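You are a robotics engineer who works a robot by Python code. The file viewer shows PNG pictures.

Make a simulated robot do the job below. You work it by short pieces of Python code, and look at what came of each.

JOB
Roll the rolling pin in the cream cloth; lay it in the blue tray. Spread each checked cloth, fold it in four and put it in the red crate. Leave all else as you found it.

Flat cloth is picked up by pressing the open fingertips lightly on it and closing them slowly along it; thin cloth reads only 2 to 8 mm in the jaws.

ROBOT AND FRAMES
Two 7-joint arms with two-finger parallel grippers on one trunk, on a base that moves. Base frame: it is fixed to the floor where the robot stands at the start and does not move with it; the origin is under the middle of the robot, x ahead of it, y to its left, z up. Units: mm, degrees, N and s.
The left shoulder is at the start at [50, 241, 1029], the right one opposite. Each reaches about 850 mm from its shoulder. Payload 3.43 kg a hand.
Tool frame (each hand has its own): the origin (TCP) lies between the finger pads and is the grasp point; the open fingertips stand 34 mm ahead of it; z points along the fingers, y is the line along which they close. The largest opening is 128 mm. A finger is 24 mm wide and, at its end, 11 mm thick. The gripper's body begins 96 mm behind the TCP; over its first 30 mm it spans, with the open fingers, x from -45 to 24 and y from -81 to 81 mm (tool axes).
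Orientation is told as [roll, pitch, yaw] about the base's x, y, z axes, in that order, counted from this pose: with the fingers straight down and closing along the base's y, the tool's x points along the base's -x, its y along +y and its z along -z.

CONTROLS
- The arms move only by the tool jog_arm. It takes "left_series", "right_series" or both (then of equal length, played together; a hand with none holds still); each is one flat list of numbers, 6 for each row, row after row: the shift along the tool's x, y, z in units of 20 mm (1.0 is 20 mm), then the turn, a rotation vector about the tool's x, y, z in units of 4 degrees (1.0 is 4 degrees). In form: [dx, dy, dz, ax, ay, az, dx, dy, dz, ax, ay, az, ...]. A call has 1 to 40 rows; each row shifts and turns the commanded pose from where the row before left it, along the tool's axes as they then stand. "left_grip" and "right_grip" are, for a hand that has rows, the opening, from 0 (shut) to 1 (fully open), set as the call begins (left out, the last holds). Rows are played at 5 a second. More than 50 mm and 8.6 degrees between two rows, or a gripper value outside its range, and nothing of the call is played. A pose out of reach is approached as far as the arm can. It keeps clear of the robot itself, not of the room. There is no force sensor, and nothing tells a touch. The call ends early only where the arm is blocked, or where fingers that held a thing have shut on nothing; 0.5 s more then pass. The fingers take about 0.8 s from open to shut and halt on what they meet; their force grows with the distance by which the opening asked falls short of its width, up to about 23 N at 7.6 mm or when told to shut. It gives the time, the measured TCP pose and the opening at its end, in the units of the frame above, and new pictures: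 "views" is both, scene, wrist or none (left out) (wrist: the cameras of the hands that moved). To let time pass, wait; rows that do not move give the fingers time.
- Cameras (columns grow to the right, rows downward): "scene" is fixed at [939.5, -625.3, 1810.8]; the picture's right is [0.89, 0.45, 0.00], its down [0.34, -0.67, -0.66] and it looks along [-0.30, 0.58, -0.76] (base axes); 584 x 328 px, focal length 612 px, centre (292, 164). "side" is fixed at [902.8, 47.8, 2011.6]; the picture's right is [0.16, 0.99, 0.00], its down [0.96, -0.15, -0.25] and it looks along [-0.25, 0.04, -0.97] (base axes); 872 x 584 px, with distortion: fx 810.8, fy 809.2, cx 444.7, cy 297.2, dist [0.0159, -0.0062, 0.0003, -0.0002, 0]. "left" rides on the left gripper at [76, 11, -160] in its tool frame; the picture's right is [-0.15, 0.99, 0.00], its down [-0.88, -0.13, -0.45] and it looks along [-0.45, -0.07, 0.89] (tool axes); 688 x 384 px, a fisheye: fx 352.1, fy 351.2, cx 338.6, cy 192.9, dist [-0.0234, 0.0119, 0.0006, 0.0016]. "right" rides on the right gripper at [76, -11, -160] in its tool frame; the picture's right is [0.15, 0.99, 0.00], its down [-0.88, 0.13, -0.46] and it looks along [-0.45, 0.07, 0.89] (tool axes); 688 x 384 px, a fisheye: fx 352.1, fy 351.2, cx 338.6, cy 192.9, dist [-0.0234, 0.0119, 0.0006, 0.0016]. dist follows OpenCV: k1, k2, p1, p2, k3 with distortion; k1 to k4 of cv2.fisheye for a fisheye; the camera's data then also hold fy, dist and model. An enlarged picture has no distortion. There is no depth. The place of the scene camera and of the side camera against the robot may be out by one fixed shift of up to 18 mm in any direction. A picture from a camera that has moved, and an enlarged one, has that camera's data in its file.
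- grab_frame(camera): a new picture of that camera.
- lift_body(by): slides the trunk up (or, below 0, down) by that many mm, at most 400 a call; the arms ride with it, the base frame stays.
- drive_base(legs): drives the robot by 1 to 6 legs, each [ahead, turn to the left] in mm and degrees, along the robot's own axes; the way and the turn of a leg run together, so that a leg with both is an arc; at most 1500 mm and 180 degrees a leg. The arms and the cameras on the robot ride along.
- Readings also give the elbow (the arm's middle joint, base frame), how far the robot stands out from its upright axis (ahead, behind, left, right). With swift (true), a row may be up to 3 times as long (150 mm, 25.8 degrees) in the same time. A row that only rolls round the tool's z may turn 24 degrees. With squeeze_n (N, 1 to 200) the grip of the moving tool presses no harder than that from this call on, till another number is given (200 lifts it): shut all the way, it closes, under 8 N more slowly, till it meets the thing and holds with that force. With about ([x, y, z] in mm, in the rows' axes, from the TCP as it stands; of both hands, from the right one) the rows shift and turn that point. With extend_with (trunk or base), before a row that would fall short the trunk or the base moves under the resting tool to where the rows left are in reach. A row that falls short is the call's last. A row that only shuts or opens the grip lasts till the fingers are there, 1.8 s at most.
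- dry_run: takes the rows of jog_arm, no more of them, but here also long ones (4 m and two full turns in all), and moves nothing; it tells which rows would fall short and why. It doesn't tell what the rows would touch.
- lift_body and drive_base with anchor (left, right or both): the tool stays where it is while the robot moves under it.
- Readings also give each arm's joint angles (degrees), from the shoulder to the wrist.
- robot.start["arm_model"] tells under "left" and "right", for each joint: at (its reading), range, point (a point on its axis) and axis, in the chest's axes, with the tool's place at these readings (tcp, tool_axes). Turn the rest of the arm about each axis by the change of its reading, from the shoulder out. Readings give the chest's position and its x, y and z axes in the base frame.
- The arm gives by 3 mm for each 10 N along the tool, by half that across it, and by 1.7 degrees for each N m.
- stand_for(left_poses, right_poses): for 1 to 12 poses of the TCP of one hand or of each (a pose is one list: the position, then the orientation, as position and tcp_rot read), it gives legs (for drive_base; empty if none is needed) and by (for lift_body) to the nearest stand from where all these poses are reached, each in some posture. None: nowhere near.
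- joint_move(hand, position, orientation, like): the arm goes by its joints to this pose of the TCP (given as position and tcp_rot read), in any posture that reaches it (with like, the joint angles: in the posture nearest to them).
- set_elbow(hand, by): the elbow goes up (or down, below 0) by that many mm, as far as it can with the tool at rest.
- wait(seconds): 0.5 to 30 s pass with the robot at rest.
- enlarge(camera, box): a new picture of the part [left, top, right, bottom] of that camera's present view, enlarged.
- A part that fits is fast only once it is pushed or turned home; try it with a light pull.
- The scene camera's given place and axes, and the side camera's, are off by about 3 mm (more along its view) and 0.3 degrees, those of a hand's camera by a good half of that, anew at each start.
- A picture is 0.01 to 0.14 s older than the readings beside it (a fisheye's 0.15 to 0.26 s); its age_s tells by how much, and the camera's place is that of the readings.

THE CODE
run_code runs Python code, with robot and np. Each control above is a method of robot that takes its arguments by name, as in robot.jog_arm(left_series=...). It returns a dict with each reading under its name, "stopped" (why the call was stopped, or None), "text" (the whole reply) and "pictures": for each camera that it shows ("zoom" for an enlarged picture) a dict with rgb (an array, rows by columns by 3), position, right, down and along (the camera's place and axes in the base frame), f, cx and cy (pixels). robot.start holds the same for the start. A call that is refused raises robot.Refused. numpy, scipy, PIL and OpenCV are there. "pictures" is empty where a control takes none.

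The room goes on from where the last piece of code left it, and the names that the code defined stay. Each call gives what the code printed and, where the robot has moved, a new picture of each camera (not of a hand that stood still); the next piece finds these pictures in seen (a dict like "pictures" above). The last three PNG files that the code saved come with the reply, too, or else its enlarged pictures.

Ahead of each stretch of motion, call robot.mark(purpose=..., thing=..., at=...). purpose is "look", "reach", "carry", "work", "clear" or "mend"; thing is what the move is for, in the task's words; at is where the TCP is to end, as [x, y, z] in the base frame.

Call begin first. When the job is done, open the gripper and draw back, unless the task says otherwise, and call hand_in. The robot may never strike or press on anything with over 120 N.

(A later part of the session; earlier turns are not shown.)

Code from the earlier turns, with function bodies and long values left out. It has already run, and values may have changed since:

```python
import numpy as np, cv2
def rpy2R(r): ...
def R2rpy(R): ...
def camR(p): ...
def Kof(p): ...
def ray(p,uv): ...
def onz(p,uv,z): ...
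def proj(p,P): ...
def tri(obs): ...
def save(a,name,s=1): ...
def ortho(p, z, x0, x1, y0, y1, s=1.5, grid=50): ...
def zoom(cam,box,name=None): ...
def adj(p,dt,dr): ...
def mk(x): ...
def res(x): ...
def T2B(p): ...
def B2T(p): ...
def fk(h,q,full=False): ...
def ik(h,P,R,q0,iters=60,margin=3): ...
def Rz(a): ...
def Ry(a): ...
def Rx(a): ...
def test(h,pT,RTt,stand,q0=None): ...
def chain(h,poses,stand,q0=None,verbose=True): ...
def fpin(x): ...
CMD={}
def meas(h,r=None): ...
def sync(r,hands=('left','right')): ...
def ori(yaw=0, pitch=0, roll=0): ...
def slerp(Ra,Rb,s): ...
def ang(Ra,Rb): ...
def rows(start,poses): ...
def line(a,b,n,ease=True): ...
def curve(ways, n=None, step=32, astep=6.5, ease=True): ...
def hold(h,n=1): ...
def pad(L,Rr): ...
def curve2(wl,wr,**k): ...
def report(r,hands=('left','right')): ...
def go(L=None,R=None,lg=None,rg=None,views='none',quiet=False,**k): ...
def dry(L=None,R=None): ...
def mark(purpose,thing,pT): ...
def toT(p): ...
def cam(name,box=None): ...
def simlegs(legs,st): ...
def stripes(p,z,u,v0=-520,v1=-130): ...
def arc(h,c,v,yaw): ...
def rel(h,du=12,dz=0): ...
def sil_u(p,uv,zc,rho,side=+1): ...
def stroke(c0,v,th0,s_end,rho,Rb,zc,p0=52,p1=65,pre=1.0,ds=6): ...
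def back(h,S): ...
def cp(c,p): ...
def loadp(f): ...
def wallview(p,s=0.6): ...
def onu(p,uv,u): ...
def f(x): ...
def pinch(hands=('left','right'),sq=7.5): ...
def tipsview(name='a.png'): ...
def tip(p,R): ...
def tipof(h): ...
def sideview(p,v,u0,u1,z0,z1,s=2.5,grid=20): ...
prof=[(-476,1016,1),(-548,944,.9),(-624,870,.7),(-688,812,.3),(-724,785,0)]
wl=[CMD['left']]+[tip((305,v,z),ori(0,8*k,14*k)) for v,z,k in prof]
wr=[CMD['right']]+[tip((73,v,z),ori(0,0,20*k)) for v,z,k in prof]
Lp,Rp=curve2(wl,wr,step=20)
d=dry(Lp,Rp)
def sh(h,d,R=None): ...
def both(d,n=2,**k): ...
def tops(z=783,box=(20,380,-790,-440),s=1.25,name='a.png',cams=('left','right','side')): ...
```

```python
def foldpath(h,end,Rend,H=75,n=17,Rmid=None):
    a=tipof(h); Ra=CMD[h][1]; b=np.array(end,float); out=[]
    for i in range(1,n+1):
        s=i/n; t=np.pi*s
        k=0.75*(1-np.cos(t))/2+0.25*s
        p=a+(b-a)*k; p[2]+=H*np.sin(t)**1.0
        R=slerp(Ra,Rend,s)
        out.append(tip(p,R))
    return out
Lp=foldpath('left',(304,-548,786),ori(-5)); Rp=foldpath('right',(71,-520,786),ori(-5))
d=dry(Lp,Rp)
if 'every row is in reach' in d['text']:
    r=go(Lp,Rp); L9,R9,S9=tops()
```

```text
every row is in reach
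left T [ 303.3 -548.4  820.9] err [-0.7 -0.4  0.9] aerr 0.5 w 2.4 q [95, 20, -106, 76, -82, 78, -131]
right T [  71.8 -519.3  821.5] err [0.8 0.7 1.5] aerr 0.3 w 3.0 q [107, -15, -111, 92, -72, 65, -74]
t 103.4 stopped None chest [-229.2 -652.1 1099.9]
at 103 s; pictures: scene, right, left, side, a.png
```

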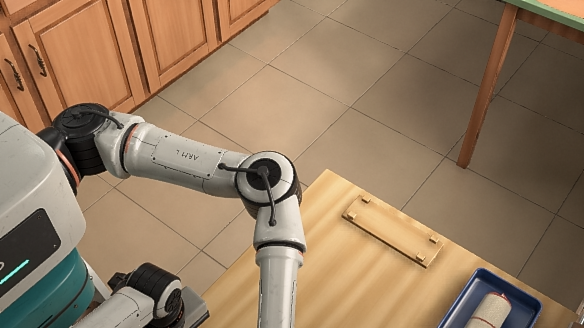

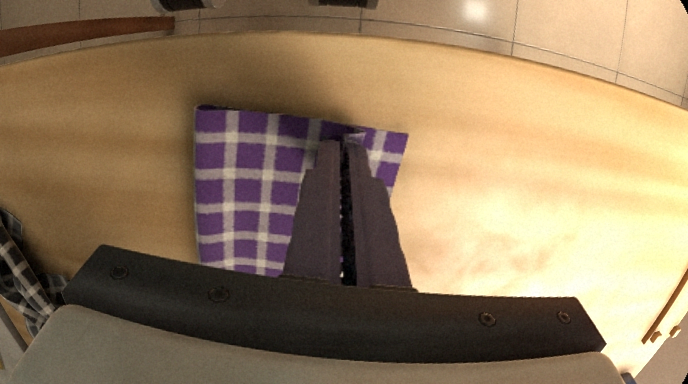

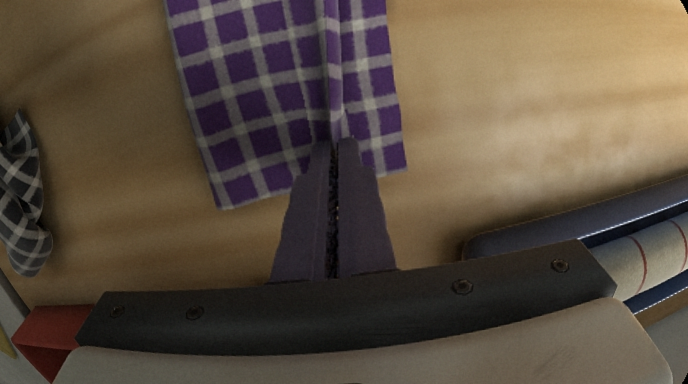

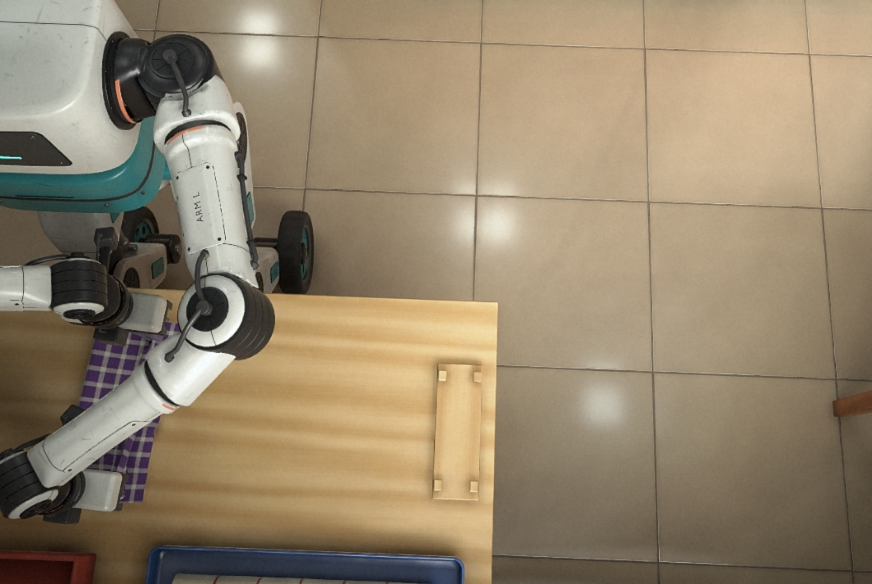

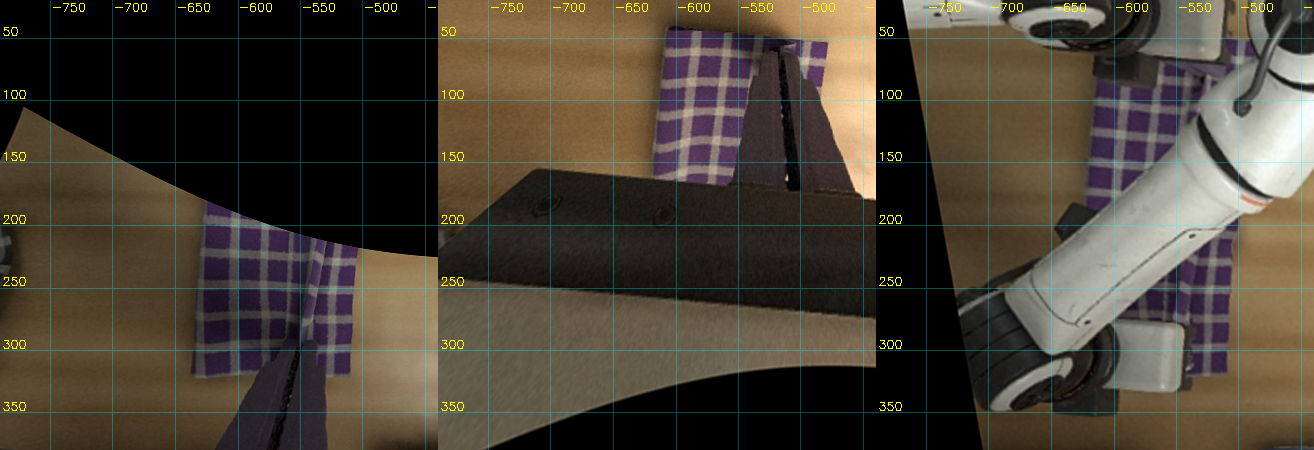

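```python
mark('clear','purple checked cloth',(300,-515,870))
def brush(h): return [sh(h,(0,3,0)),sh(h,(0,10,0)),sh(h,(0,17,0.5)),sh(h,(1,26,1)),sh(h,(1,35,3)),sh(h,(1,40,16)),sh(h,(0,36,34)),sh(h,(0,26,50))]
Lp,Rp=brush('left'),brush('right'); d=dry(Lp,Rp)
r=go(Lp,Rp,lg=30,rg=30); L9,R9,S9=tops(box=(20,380,-700,-440),s=1.7)
```

```text
every row is in reach
left T [ 303.5 -521.4  870.8] err [-0.5  0.6  0.8] aerr 0.5 w 29.4 q [99, 25, -103, 79, -80, 82, -132]
right T [  71.3 -493.2  871.1] err [0.3 0.8 1.1] aerr 0.3 w 30.0 q [93, -15, -91, 87, -87, 88, -73]
t 106.2 stopped None chest [-229.2 -651.9 1100.5]
at 106 s; pictures: scene, right, left, side, a.png
```

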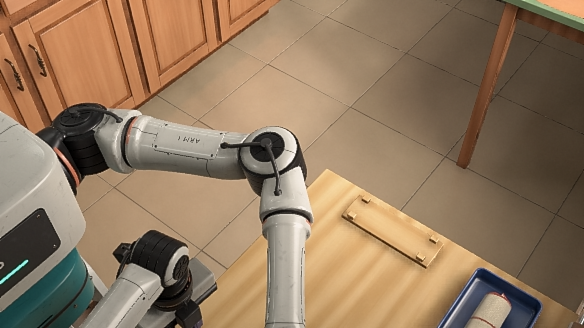

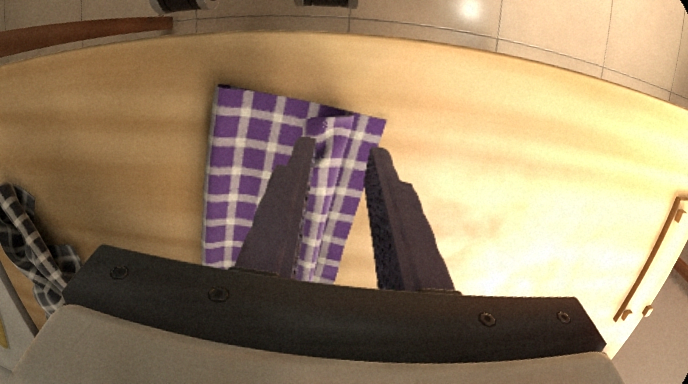

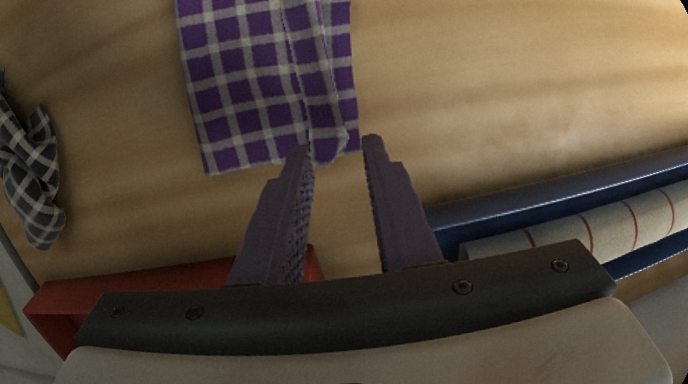

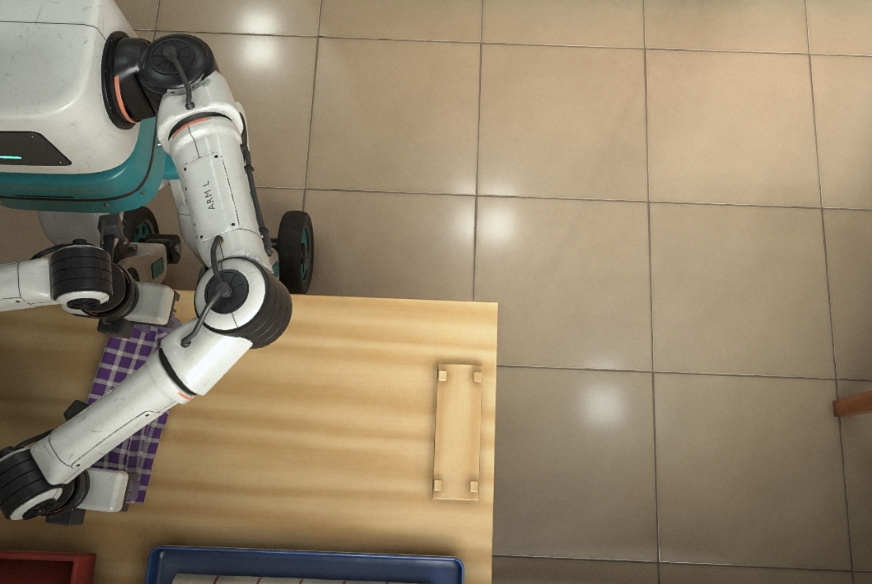

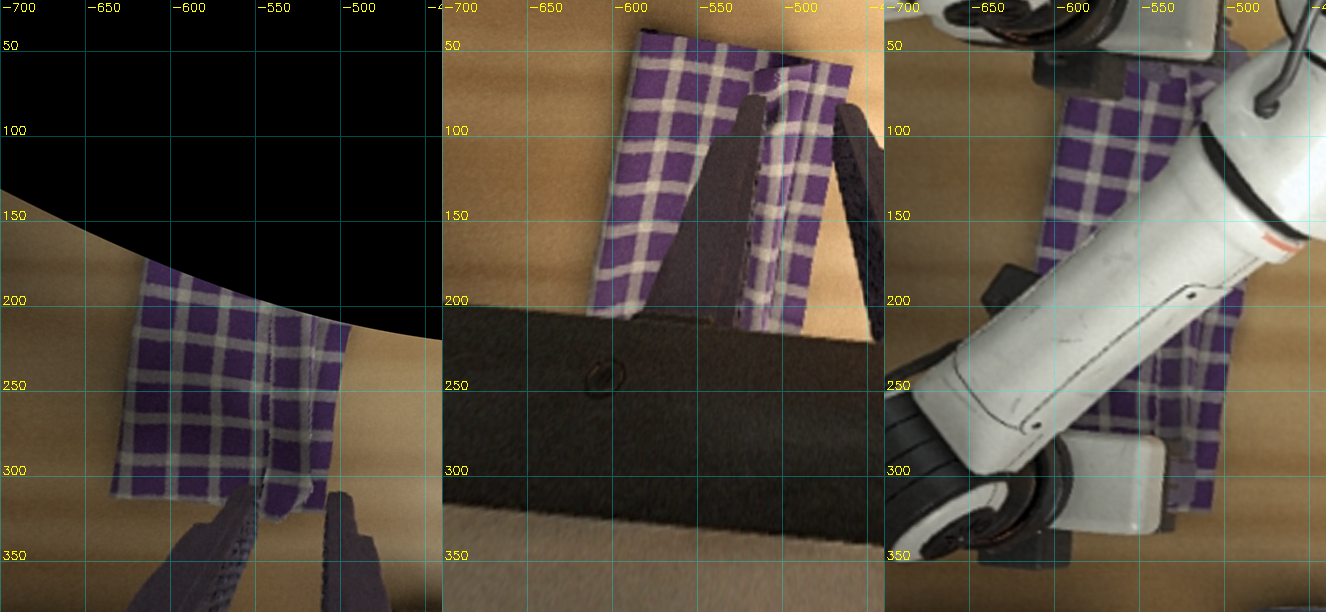

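```python
save(cam('left',[230,20,400,190]),'a.png'); save(cam('right',[270,80,410,220]),'b.png'); save(cam('side',[70,420,190,520]),'c.png')
```

```text
at 106 s; pictures: a.png, b.png, c.png
```

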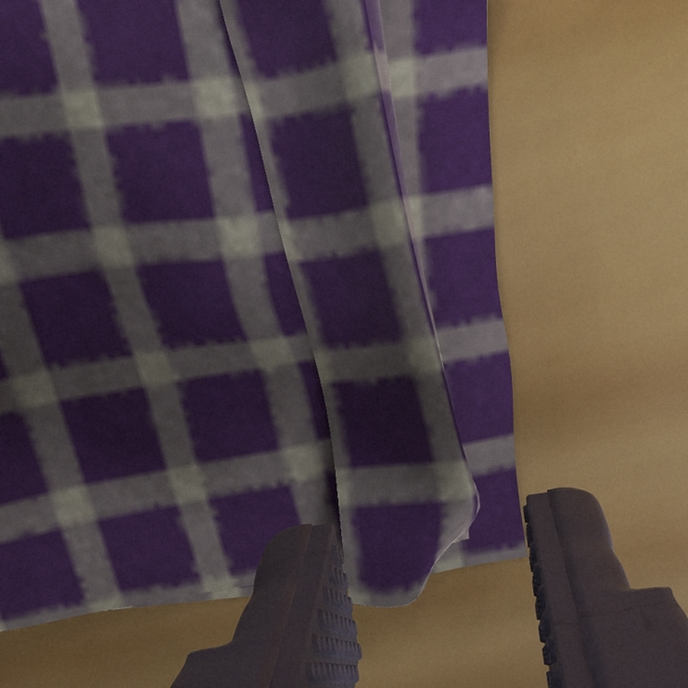

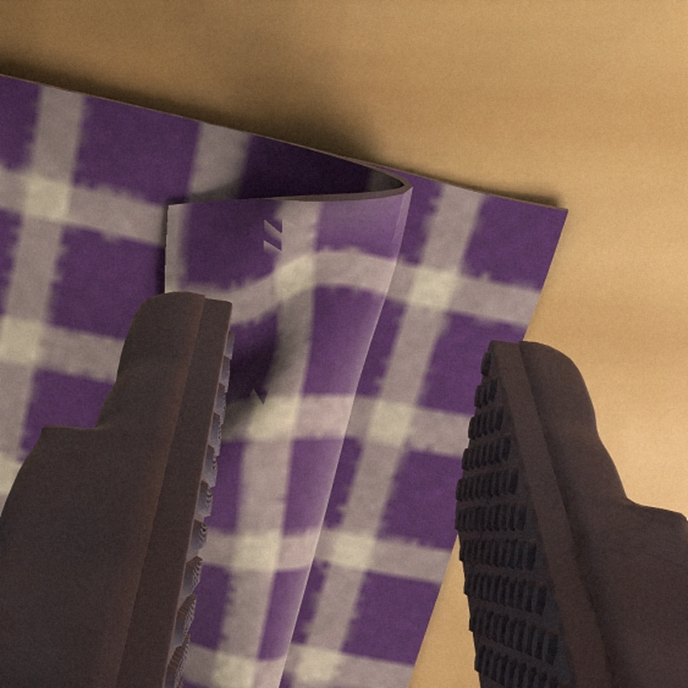

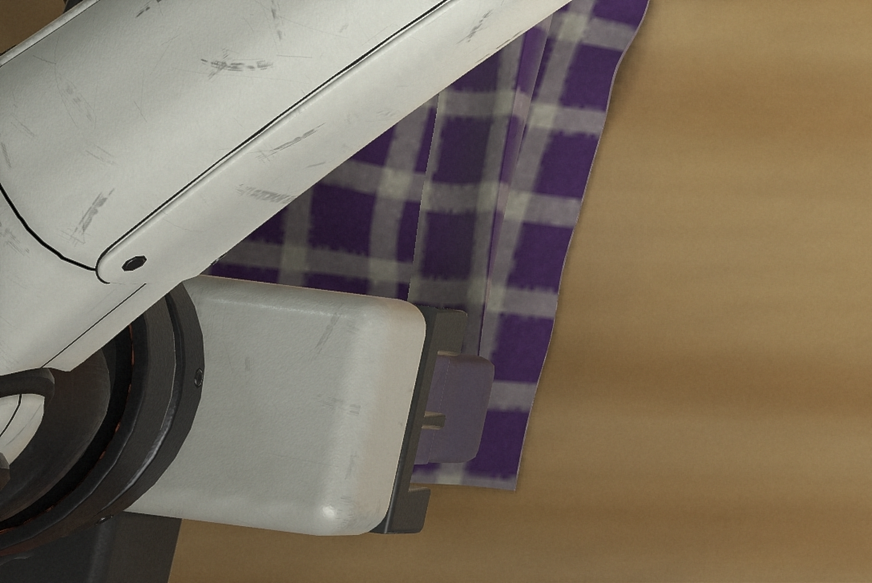

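```python
La=cam('left',[230,20,400,190]); Ra=cam('right',[250,80,410,290]); Sa=cam('side',[70,420,190,520])
print('flap edge x stripe',tri([(La,(321,371)),(Sa,(419,217))]), tri([(La,(285,232)),(Sa,(436,102))]))
print('flap crossing',tri([(La,(420,352)),(Sa,(484,222))]), tri([(La,(392,222)),(Sa,(503,108))]))
print('top layer',tri([(La,(275,350)),(Sa,(388,181))]))
save(np.hstack([ortho(La,789,220,340,-590,-470,s=5,grid=10),ortho(Ra,789,30,150,-560,-440,s=5,grid=10)]),'a.png')
```

```text
flap edge x stripe (array([ 263. , -529.7,  823.2]), [7.0, 7.0]) (array([ 238.2, -529.1,  823.8]), [9.3, 9.3])
flap crossing (array([ 264. , -514.1,  819.8]), [6.8, 6.8]) (array([ 239.8, -513.1,  821.1]), [10.0, 10.0])
top layer (array([ 255.6, -533.1,  837.6]), [7.3, 7.3])
at 106 s; pictures: a.png
```

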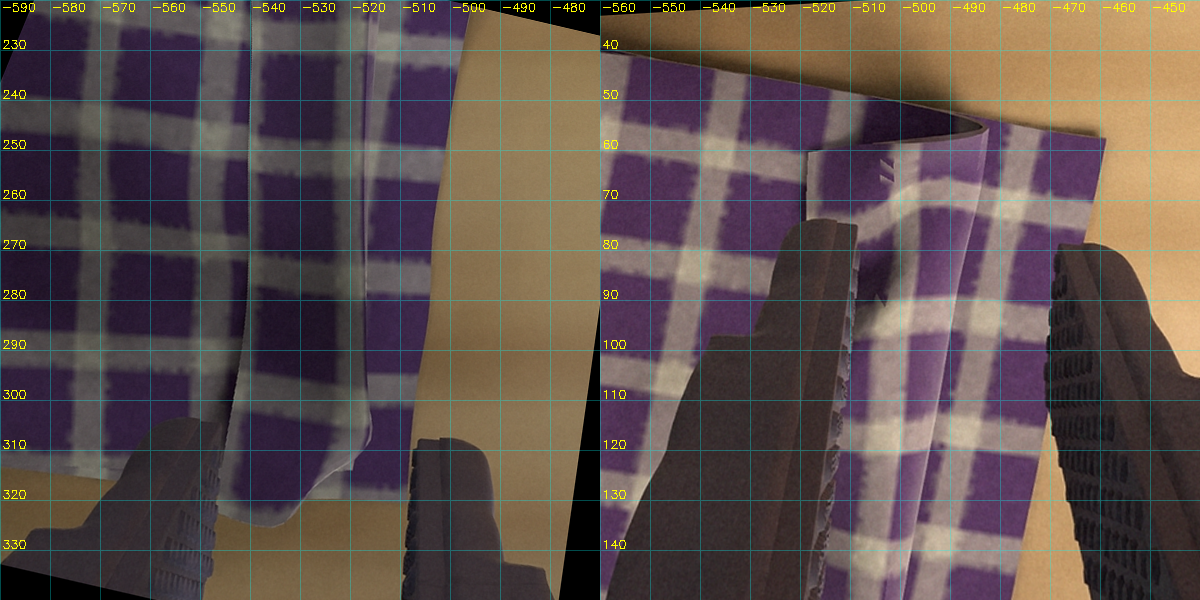

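```python
mark('mend','purple checked cloth',(296,-529,819))
r=go(line(CMD['left'],((297,-530,818.7),ori(-4)),5),line(CMD['right'],((75,-504,818.4),ori(-8)),5),lg=38,rg=45)
tipsview('b.png')
```

```text
left T [ 296.7 -529.6  818.9] err [-0.3  0.4  0.2] aerr 0.5 w 38.6 q [94, 24, -105, 80, -83, 77, -129]
right T [  75.4 -503.2  819.2] err [0.4 0.8 0.8] aerr 0.3 w 44.8 q [88, -14, -97, 88, -92, 84, -70]
t 107.7 stopped None chest [-229.2 -652.  1100.6]
at 108 s; pictures: scene, right, left, side, b.png
```

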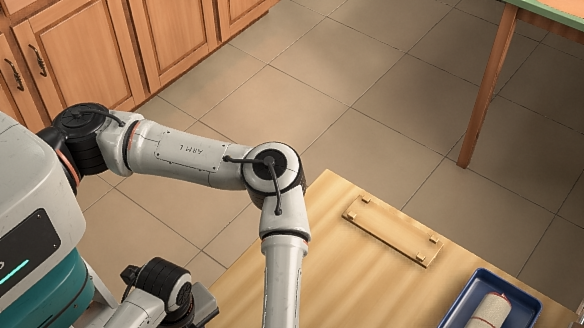

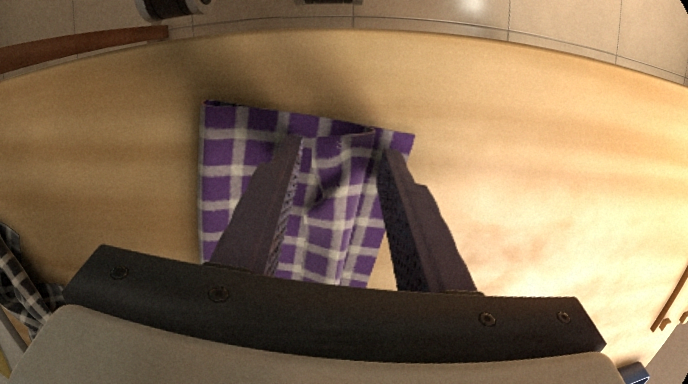

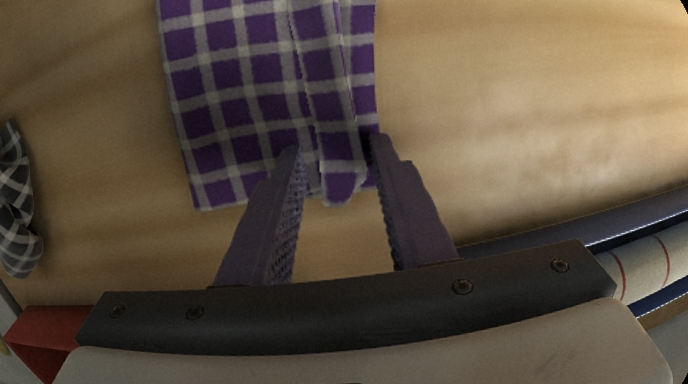

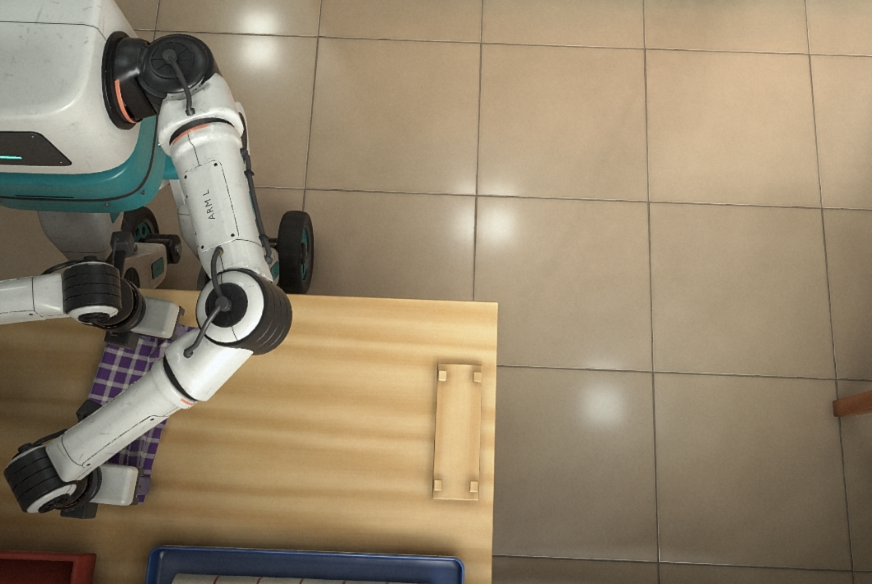

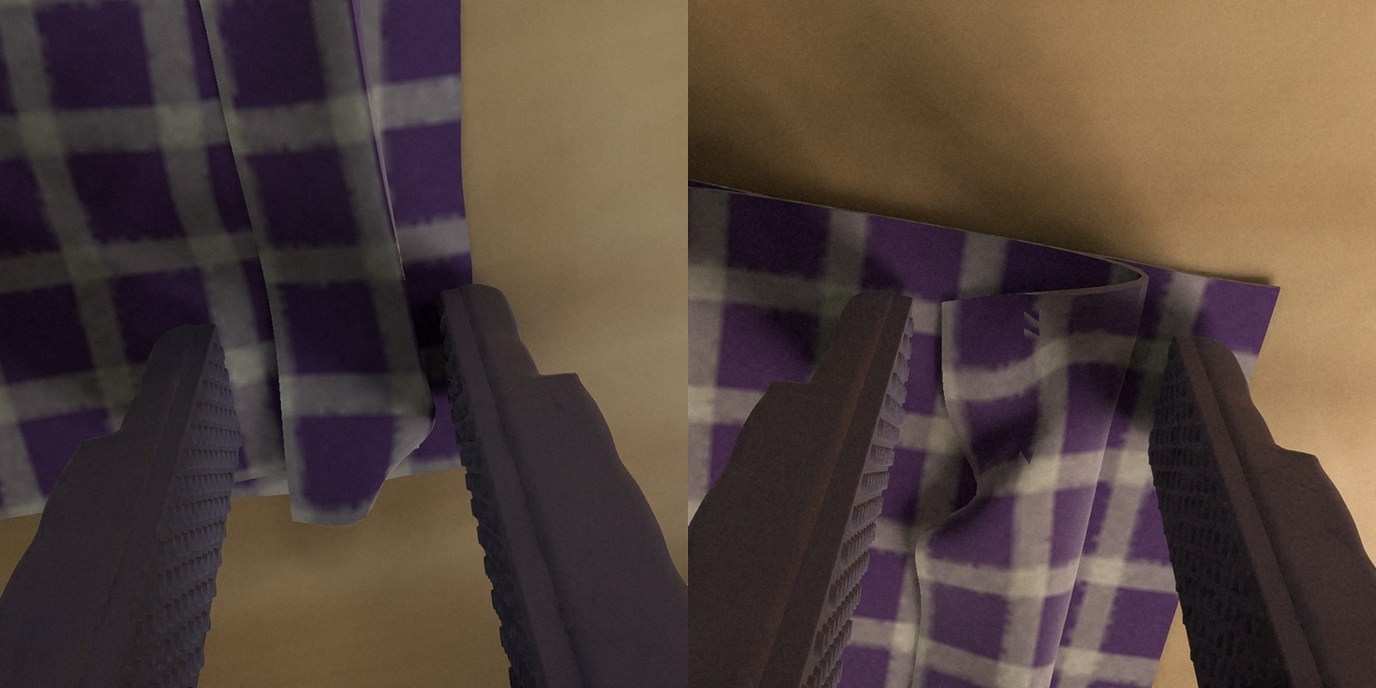

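```python
r=go(hold('left'),hold('right'),lg=0,rg=0,squeeze_n=6)
if max(r['left_gripper_width'],r['right_gripper_width'])>8: r=go(hold('left'),hold('right'),lg=0,rg=0)
tipsview('b.png')
r=both((0,-12,40),4)
tipsview('c.png')
```

```text
left T [ 296.7 -529.5  819. ] err [-0.3  0.5  0.3] aerr 0.5 w 12.4 q [94, 24, -105, 80, -83, 77, -129]
right T [  75.1 -503.1  819.4] err [0.1 0.9 1. ] aerr 0.3 w 3.2 q [88, -14, -97, 88, -92, 84, -70]
t 110.8 stopped None chest [-229.2 -652.  1100.6]
left T [ 296.7 -529.5  819. ] err [-0.3  0.5  0.3] aerr 0.5 w 12.4 q [94, 24, -105, 80, -83, 77, -129]
right T [  75.1 -503.1  819.3] err [0.1 0.9 0.9] aerr 0.2 w 3.5 q [88, -14, -97, 88, -92, 84, -70]
t 111.8 stopped None chest [-229.2 -652.1 1100.6]
left T [ 296.8 -541.7  859.6] err [-0.2  0.3  0.9] aerr 0.4 w 12.4 q [98, 22, -103, 79, -81, 82, -129]
right T [  75.6 -516.   859.7] err [0.6 0.  1.3] aerr 0.2 w 3.5 q [92, -11, -92, 92, -88, 87, -69]
t 113.0 stopped None chest [-229.2 -652.1 1100.5]
at 113 s; pictures: scene, right, left, side, b.png, c.png
```

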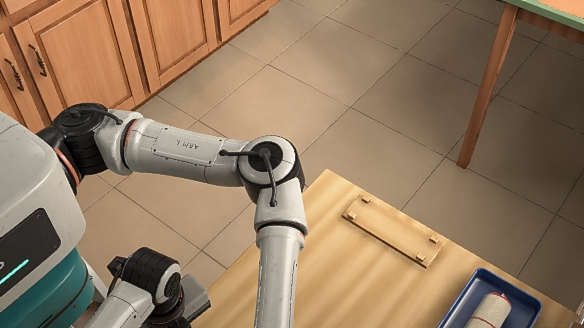

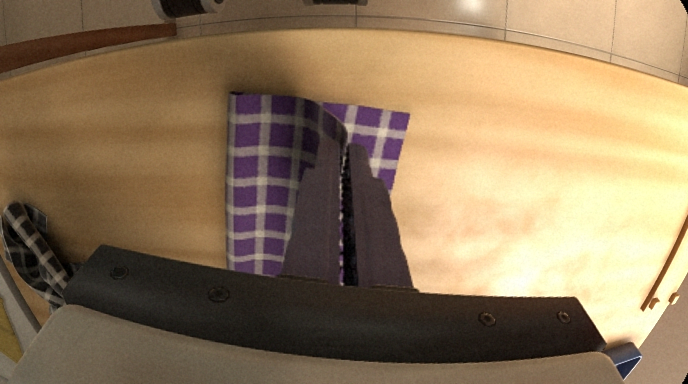

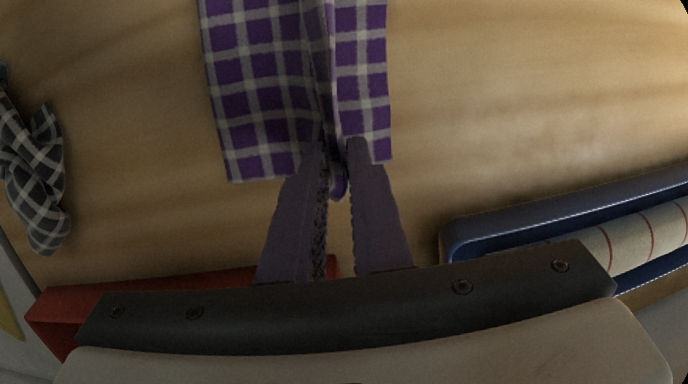

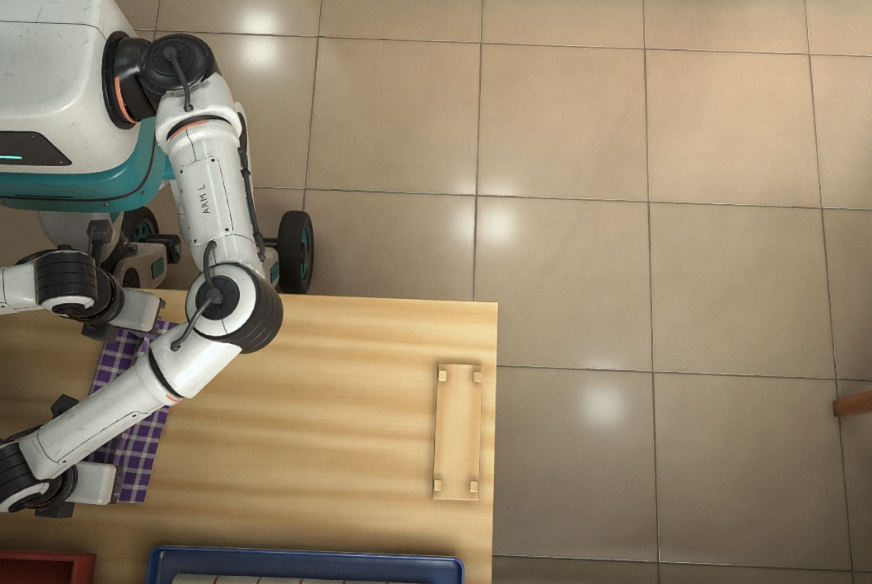

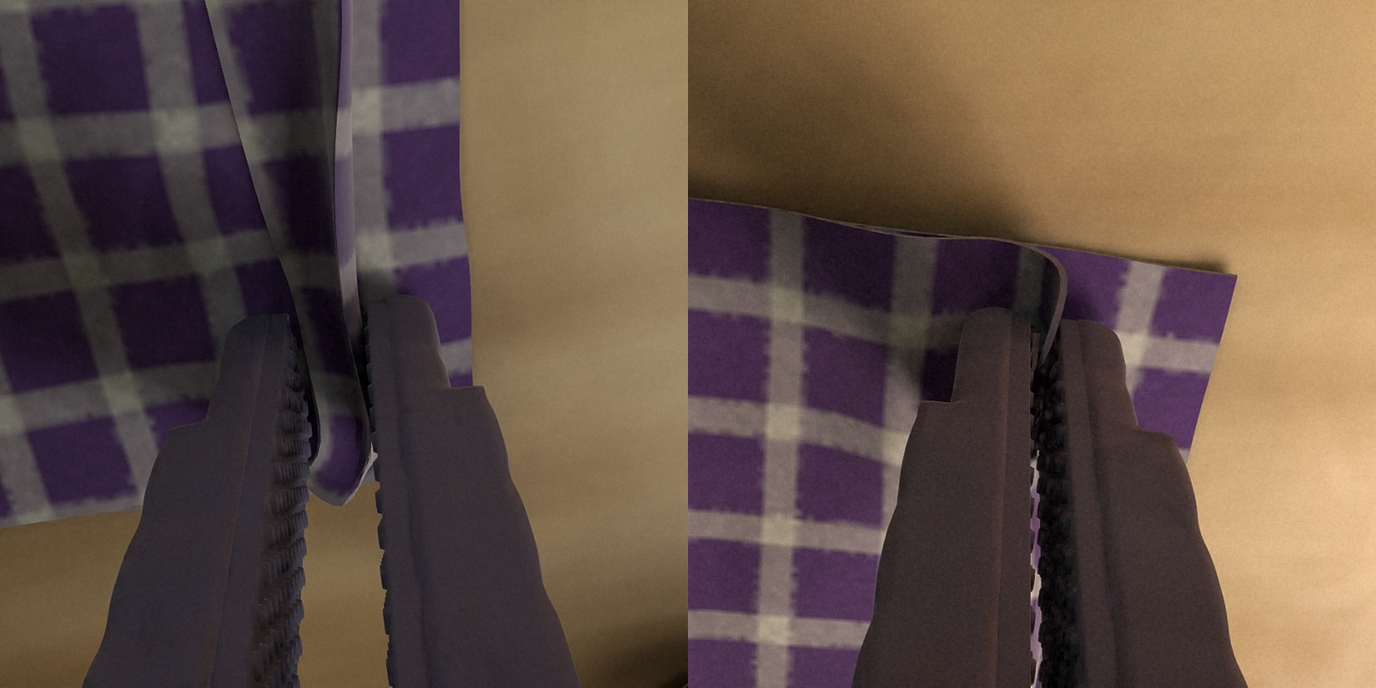

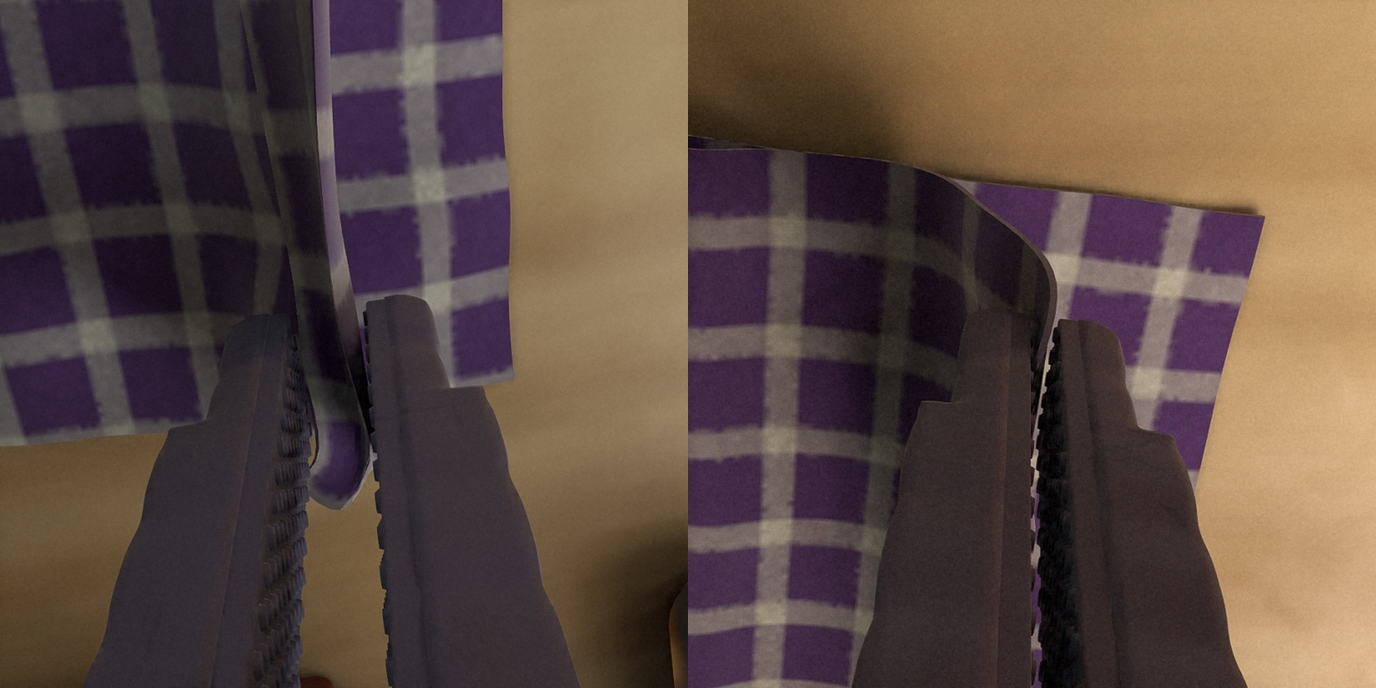

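```python
mark('mend','purple checked cloth',(298,-742,819))
wl=[CMD['left'],tip((298,-600,862),ori(-3)),tip((298,-670,845),ori(-3)),tip((298,-720,806),ori(-3)),tip((298,-742,785),ori(-3))]
wr=[CMD['right'],tip((71,-577,862),ori(-6)),tip((70,-650,845),ori(-5)),tip((69,-704,806),ori(-4)),tip((69,-728,785),ori(-3))]
Lp,Rp=curve2(wl,wr,step=18); d=dry(Lp,Rp)
r=go(Lp,Rp); tipsview('b.png')
r=both((0,-12,0),2,lg=36,rg=32,squeeze_n=200)
r=both((0,0,45),3)
L9,R9,S9=tops()
```

```text
every row is in reach
left T [ 297.7 -742.3  820.1] err [-0.3 -0.3  1.1] aerr 0.3 w 12.4 q [90, -15, -102, 42, -81, 82, -128]
right T [  67.8 -727.5  819.6] err [-1.2  0.5  0.6] aerr 0.4 w 3.5 q [88, 29, -97, 129, -97, 85, -76]
t 116.3 stopped None chest [-229.3 -652.  1100.6]
left T [ 298.4 -754.4  820.3] err [ 0.4 -0.4  1.3] aerr 0.5 w 36.5 q [89, -18, -102, 36, -81, 83, -129]
right T [  68.  -739.3  819.6] err [-1.   0.7  0.6] aerr 0.4 w 31.6 q [88, 32, -98, 130, -97, 85, -77]
t 117.2 stopped None chest [-229.2 -652.1 1100.6]
left T [ 298.8 -754.2  866.1] err [ 0.8 -0.2  2.1] aerr 0.5 w 36.5 q [94, -18, -99, 38, -79, 86, -128]
right T [  67.8 -739.5  864.8] err [-1.2  0.5  0.8] aerr 0.4 w 31.6 q [92, 32, -92, 131, -89, 88, -77]
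t 118.2 stopped None chest [-229.3 -652.2 1100.5]
at 118 s; pictures: scene, right, left, side, b.png, a.png
```

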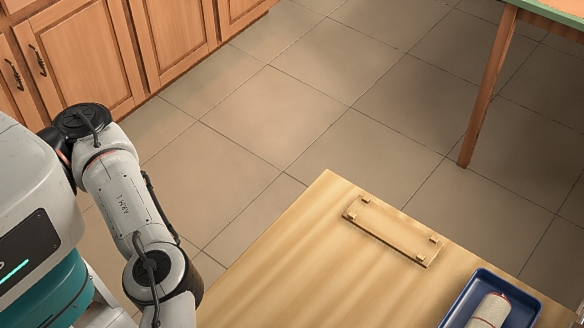

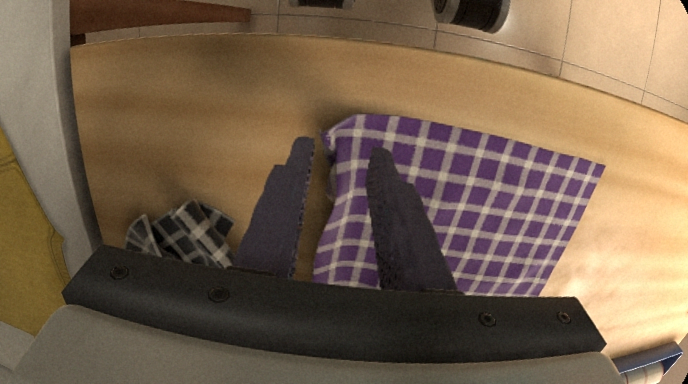

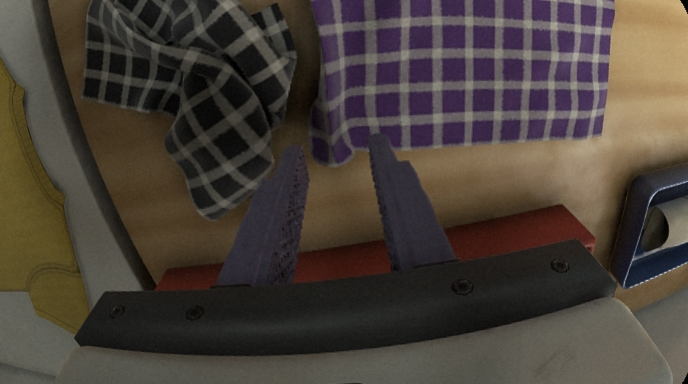

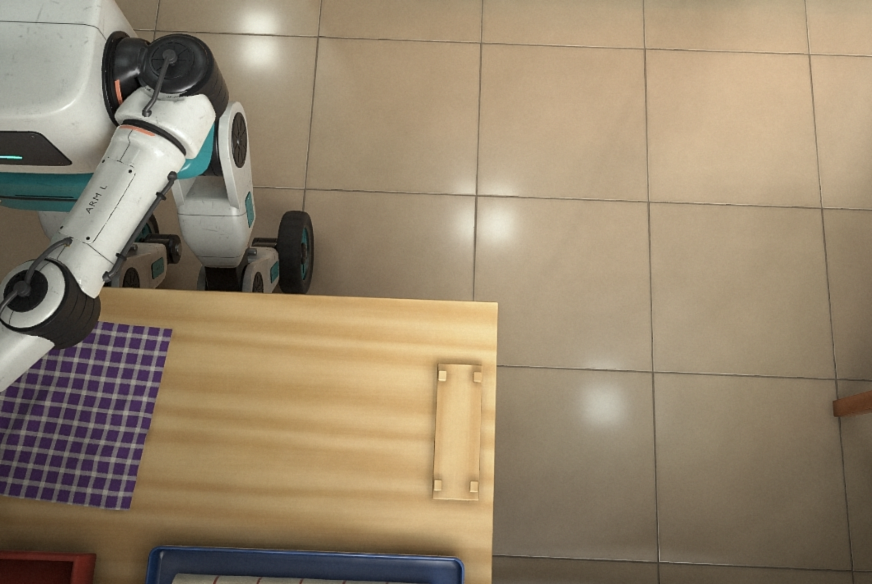

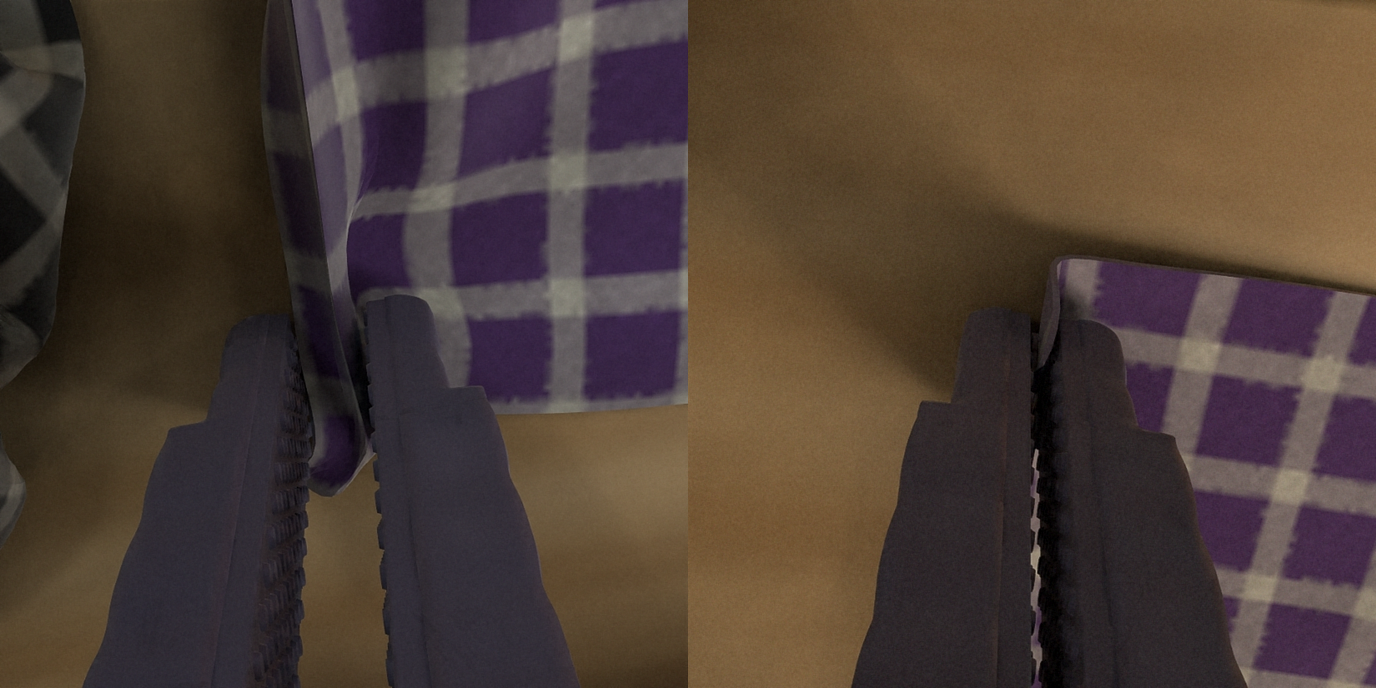

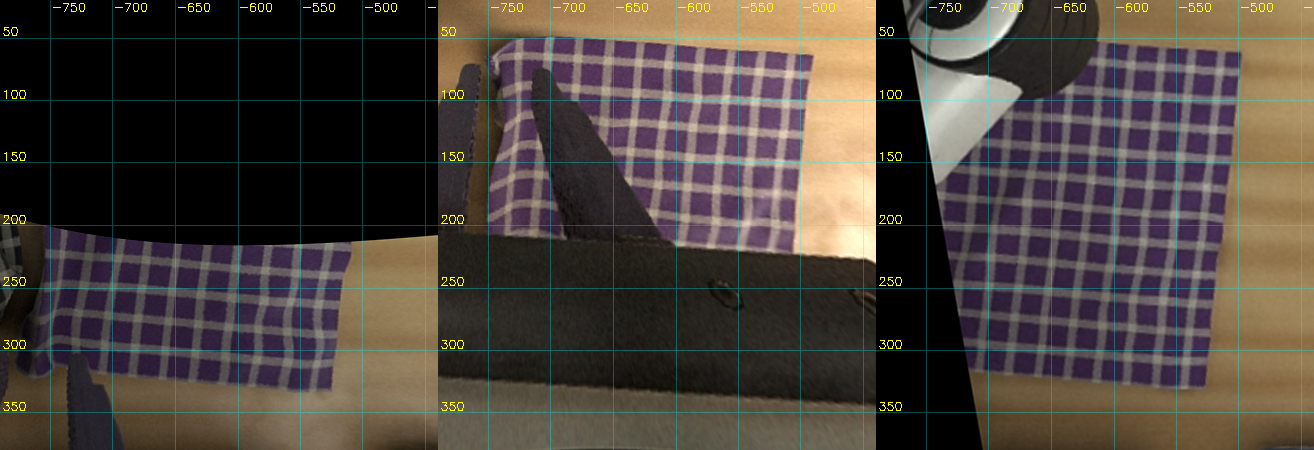

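```python
save(cam('left',[270,30,410,180]),'a.png'); save(cam('right',[280,100,420,290]),'b.png')
```

```text
at 118 s; pictures: a.png, b.png
```

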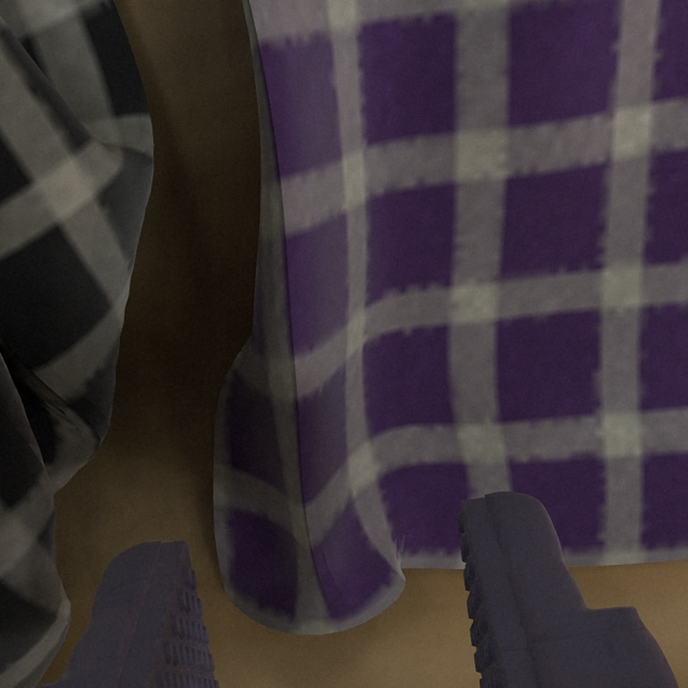

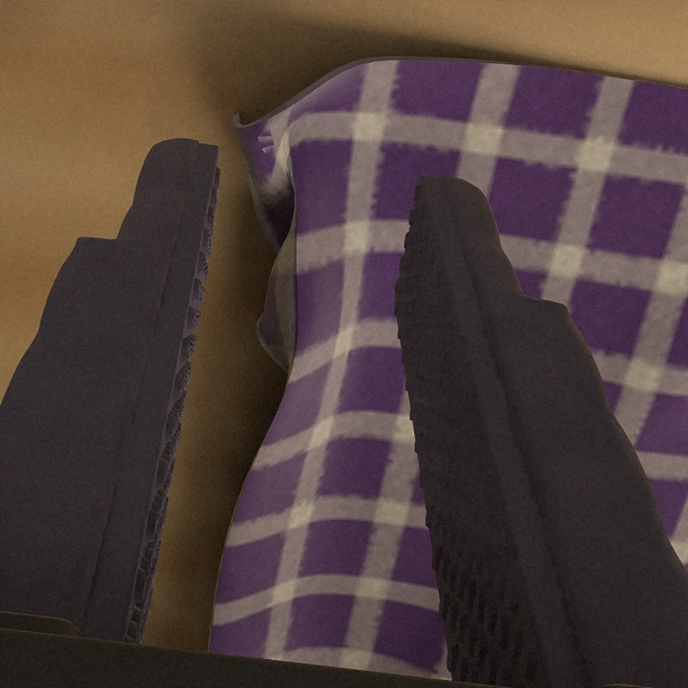

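```python
mark('reach','purple checked cloth',(305,-658,815))
Lp,Rp=curve2([CMD['left'],((305,-658,842),ori(-6))],[CMD['right'],((71,-632,842),ori(-6))],step=26)
r=go(Lp,Rp,lg=26,rg=26)
L9=cam('left');R9=cam('right')
save(np.vstack([ortho(R9,783,35,135,-780,-480,s=4,grid=10),ortho(L9,783,245,345,-780,-480,s=4,grid=10)]),'a.png')
```

```text
left T [ 304.6 -657.8  842.9] err [-0.4  0.2  0.9] aerr 0.4 w 26.5 q [94, 3, -101, 62, -82, 82, -128]
right T [  69.9 -631.1  842.1] err [-1.1  0.9  0.1] aerr 0.4 w 25.7 q [89, 10, -94, 115, -92, 87, -68]
t 119.7 stopped None chest [-229.3 -652.2 1100.6]
at 120 s; pictures: scene, right, left, side, a.png
```

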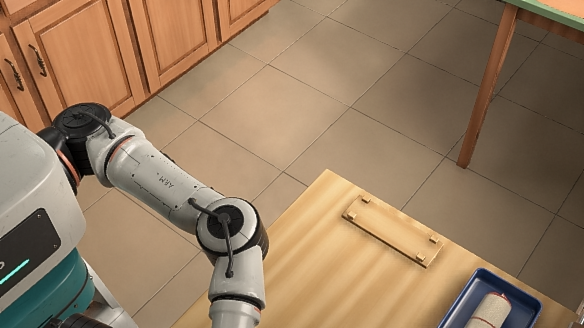

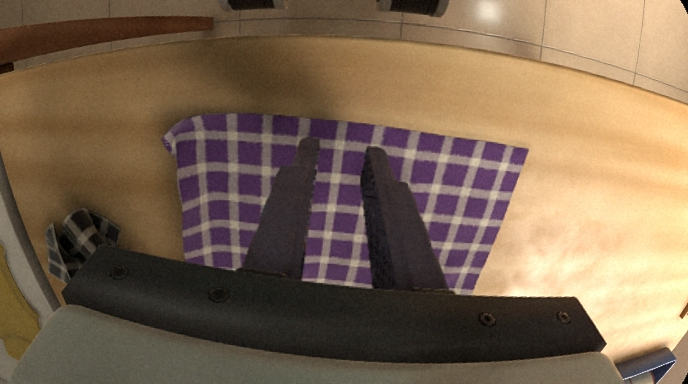

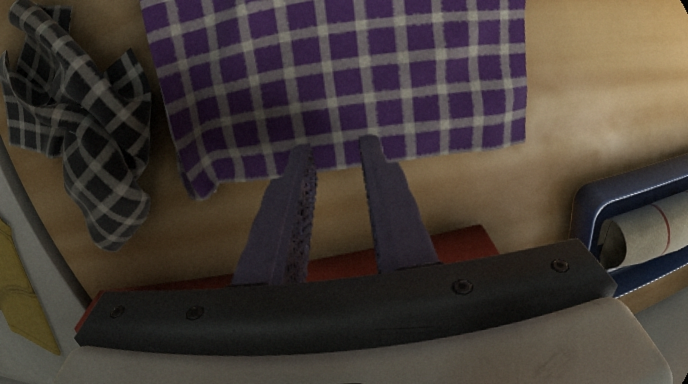

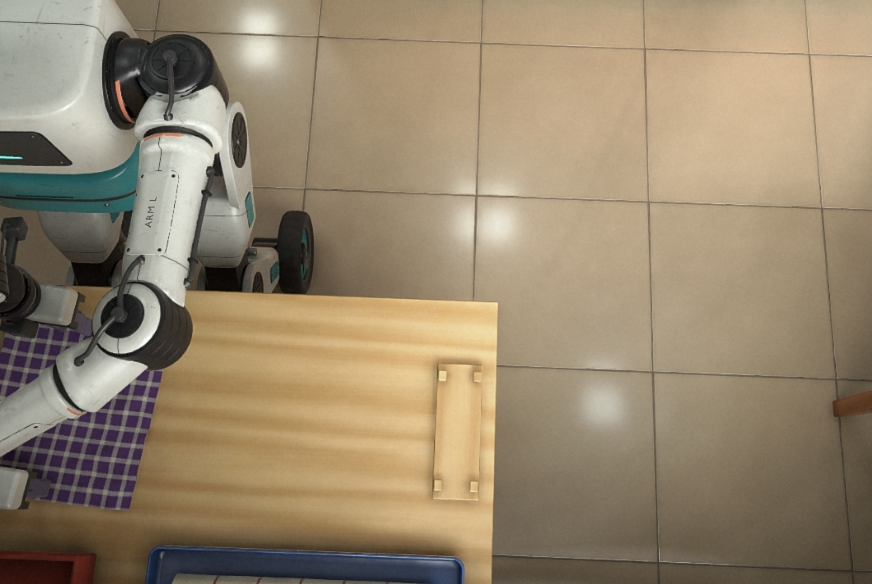

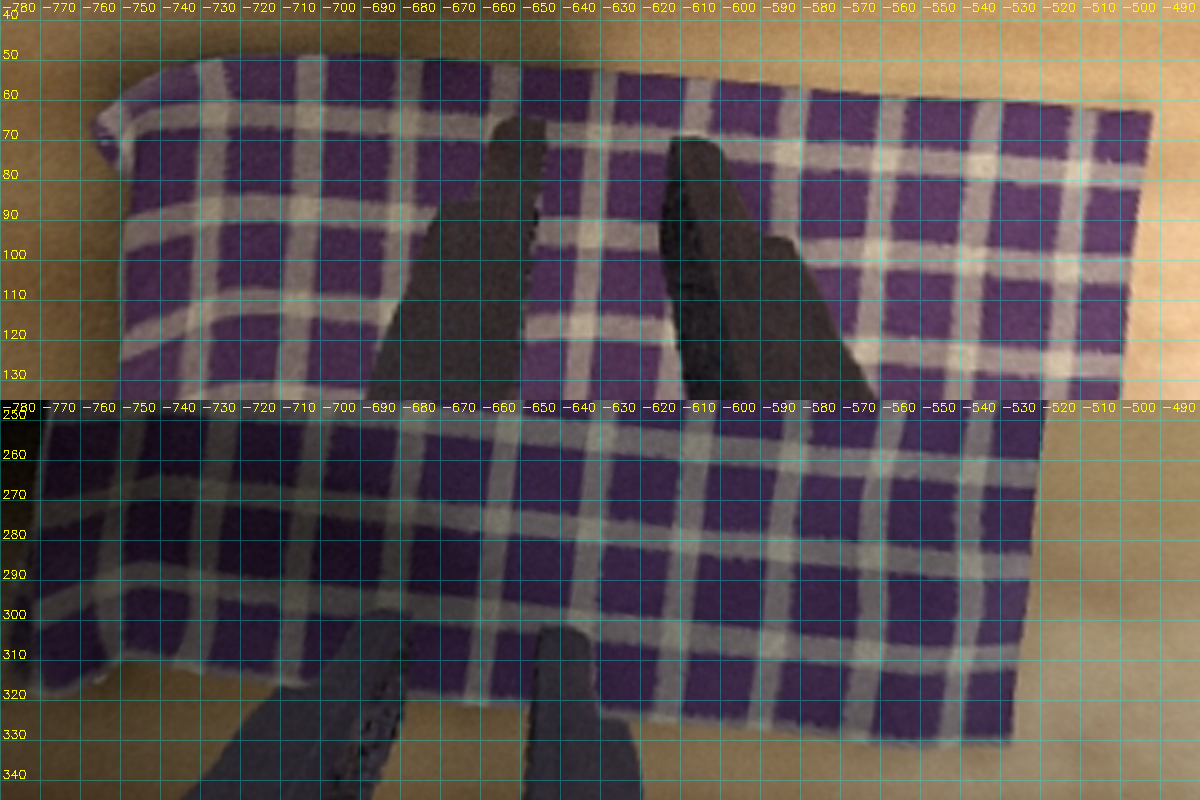

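```python
r=go(line(CMD['left'],((304,-661,814.3),ori(-6)),3),line(CMD['right'],((70,-635,814.5),ori(-6)),3))
mark('work','purple checked cloth',(304,-560,975))
r=go(hold('left'),hold('right'),lg=0,rg=0,squeeze_n=7.5)
tipsview('b.png')
```

```text
left T [ 303.9 -661.6  815.7] err [-0.1 -0.6  1.4] aerr 0.3 w 26.2 q [91, 2, -102, 60, -83, 80, -128]
right T [  69.3 -634.3  815.8] err [-0.7  0.7  1.3] aerr 0.4 w 25.7 q [87, 10, -97, 115, -96, 84, -68]
t 120.7 stopped None chest [-229.3 -652.1 1102.1]
left T [ 303.8 -661.4  815.9] err [-0.2 -0.4  1.6] aerr 0.2 w 0.0 q [91, 1, -102, 60, -83, 80, -128]
right T [  69.1 -634.3  815.7] err [-0.9  0.7  1.2] aerr 0.5 w 0.0 q [87, 10, -97, 115, -96, 84, -68]
t 122.6 stopped None chest [-229.3 -652.1 1101.9]
at 123 s; pictures: scene, right, left, side, b.png
```

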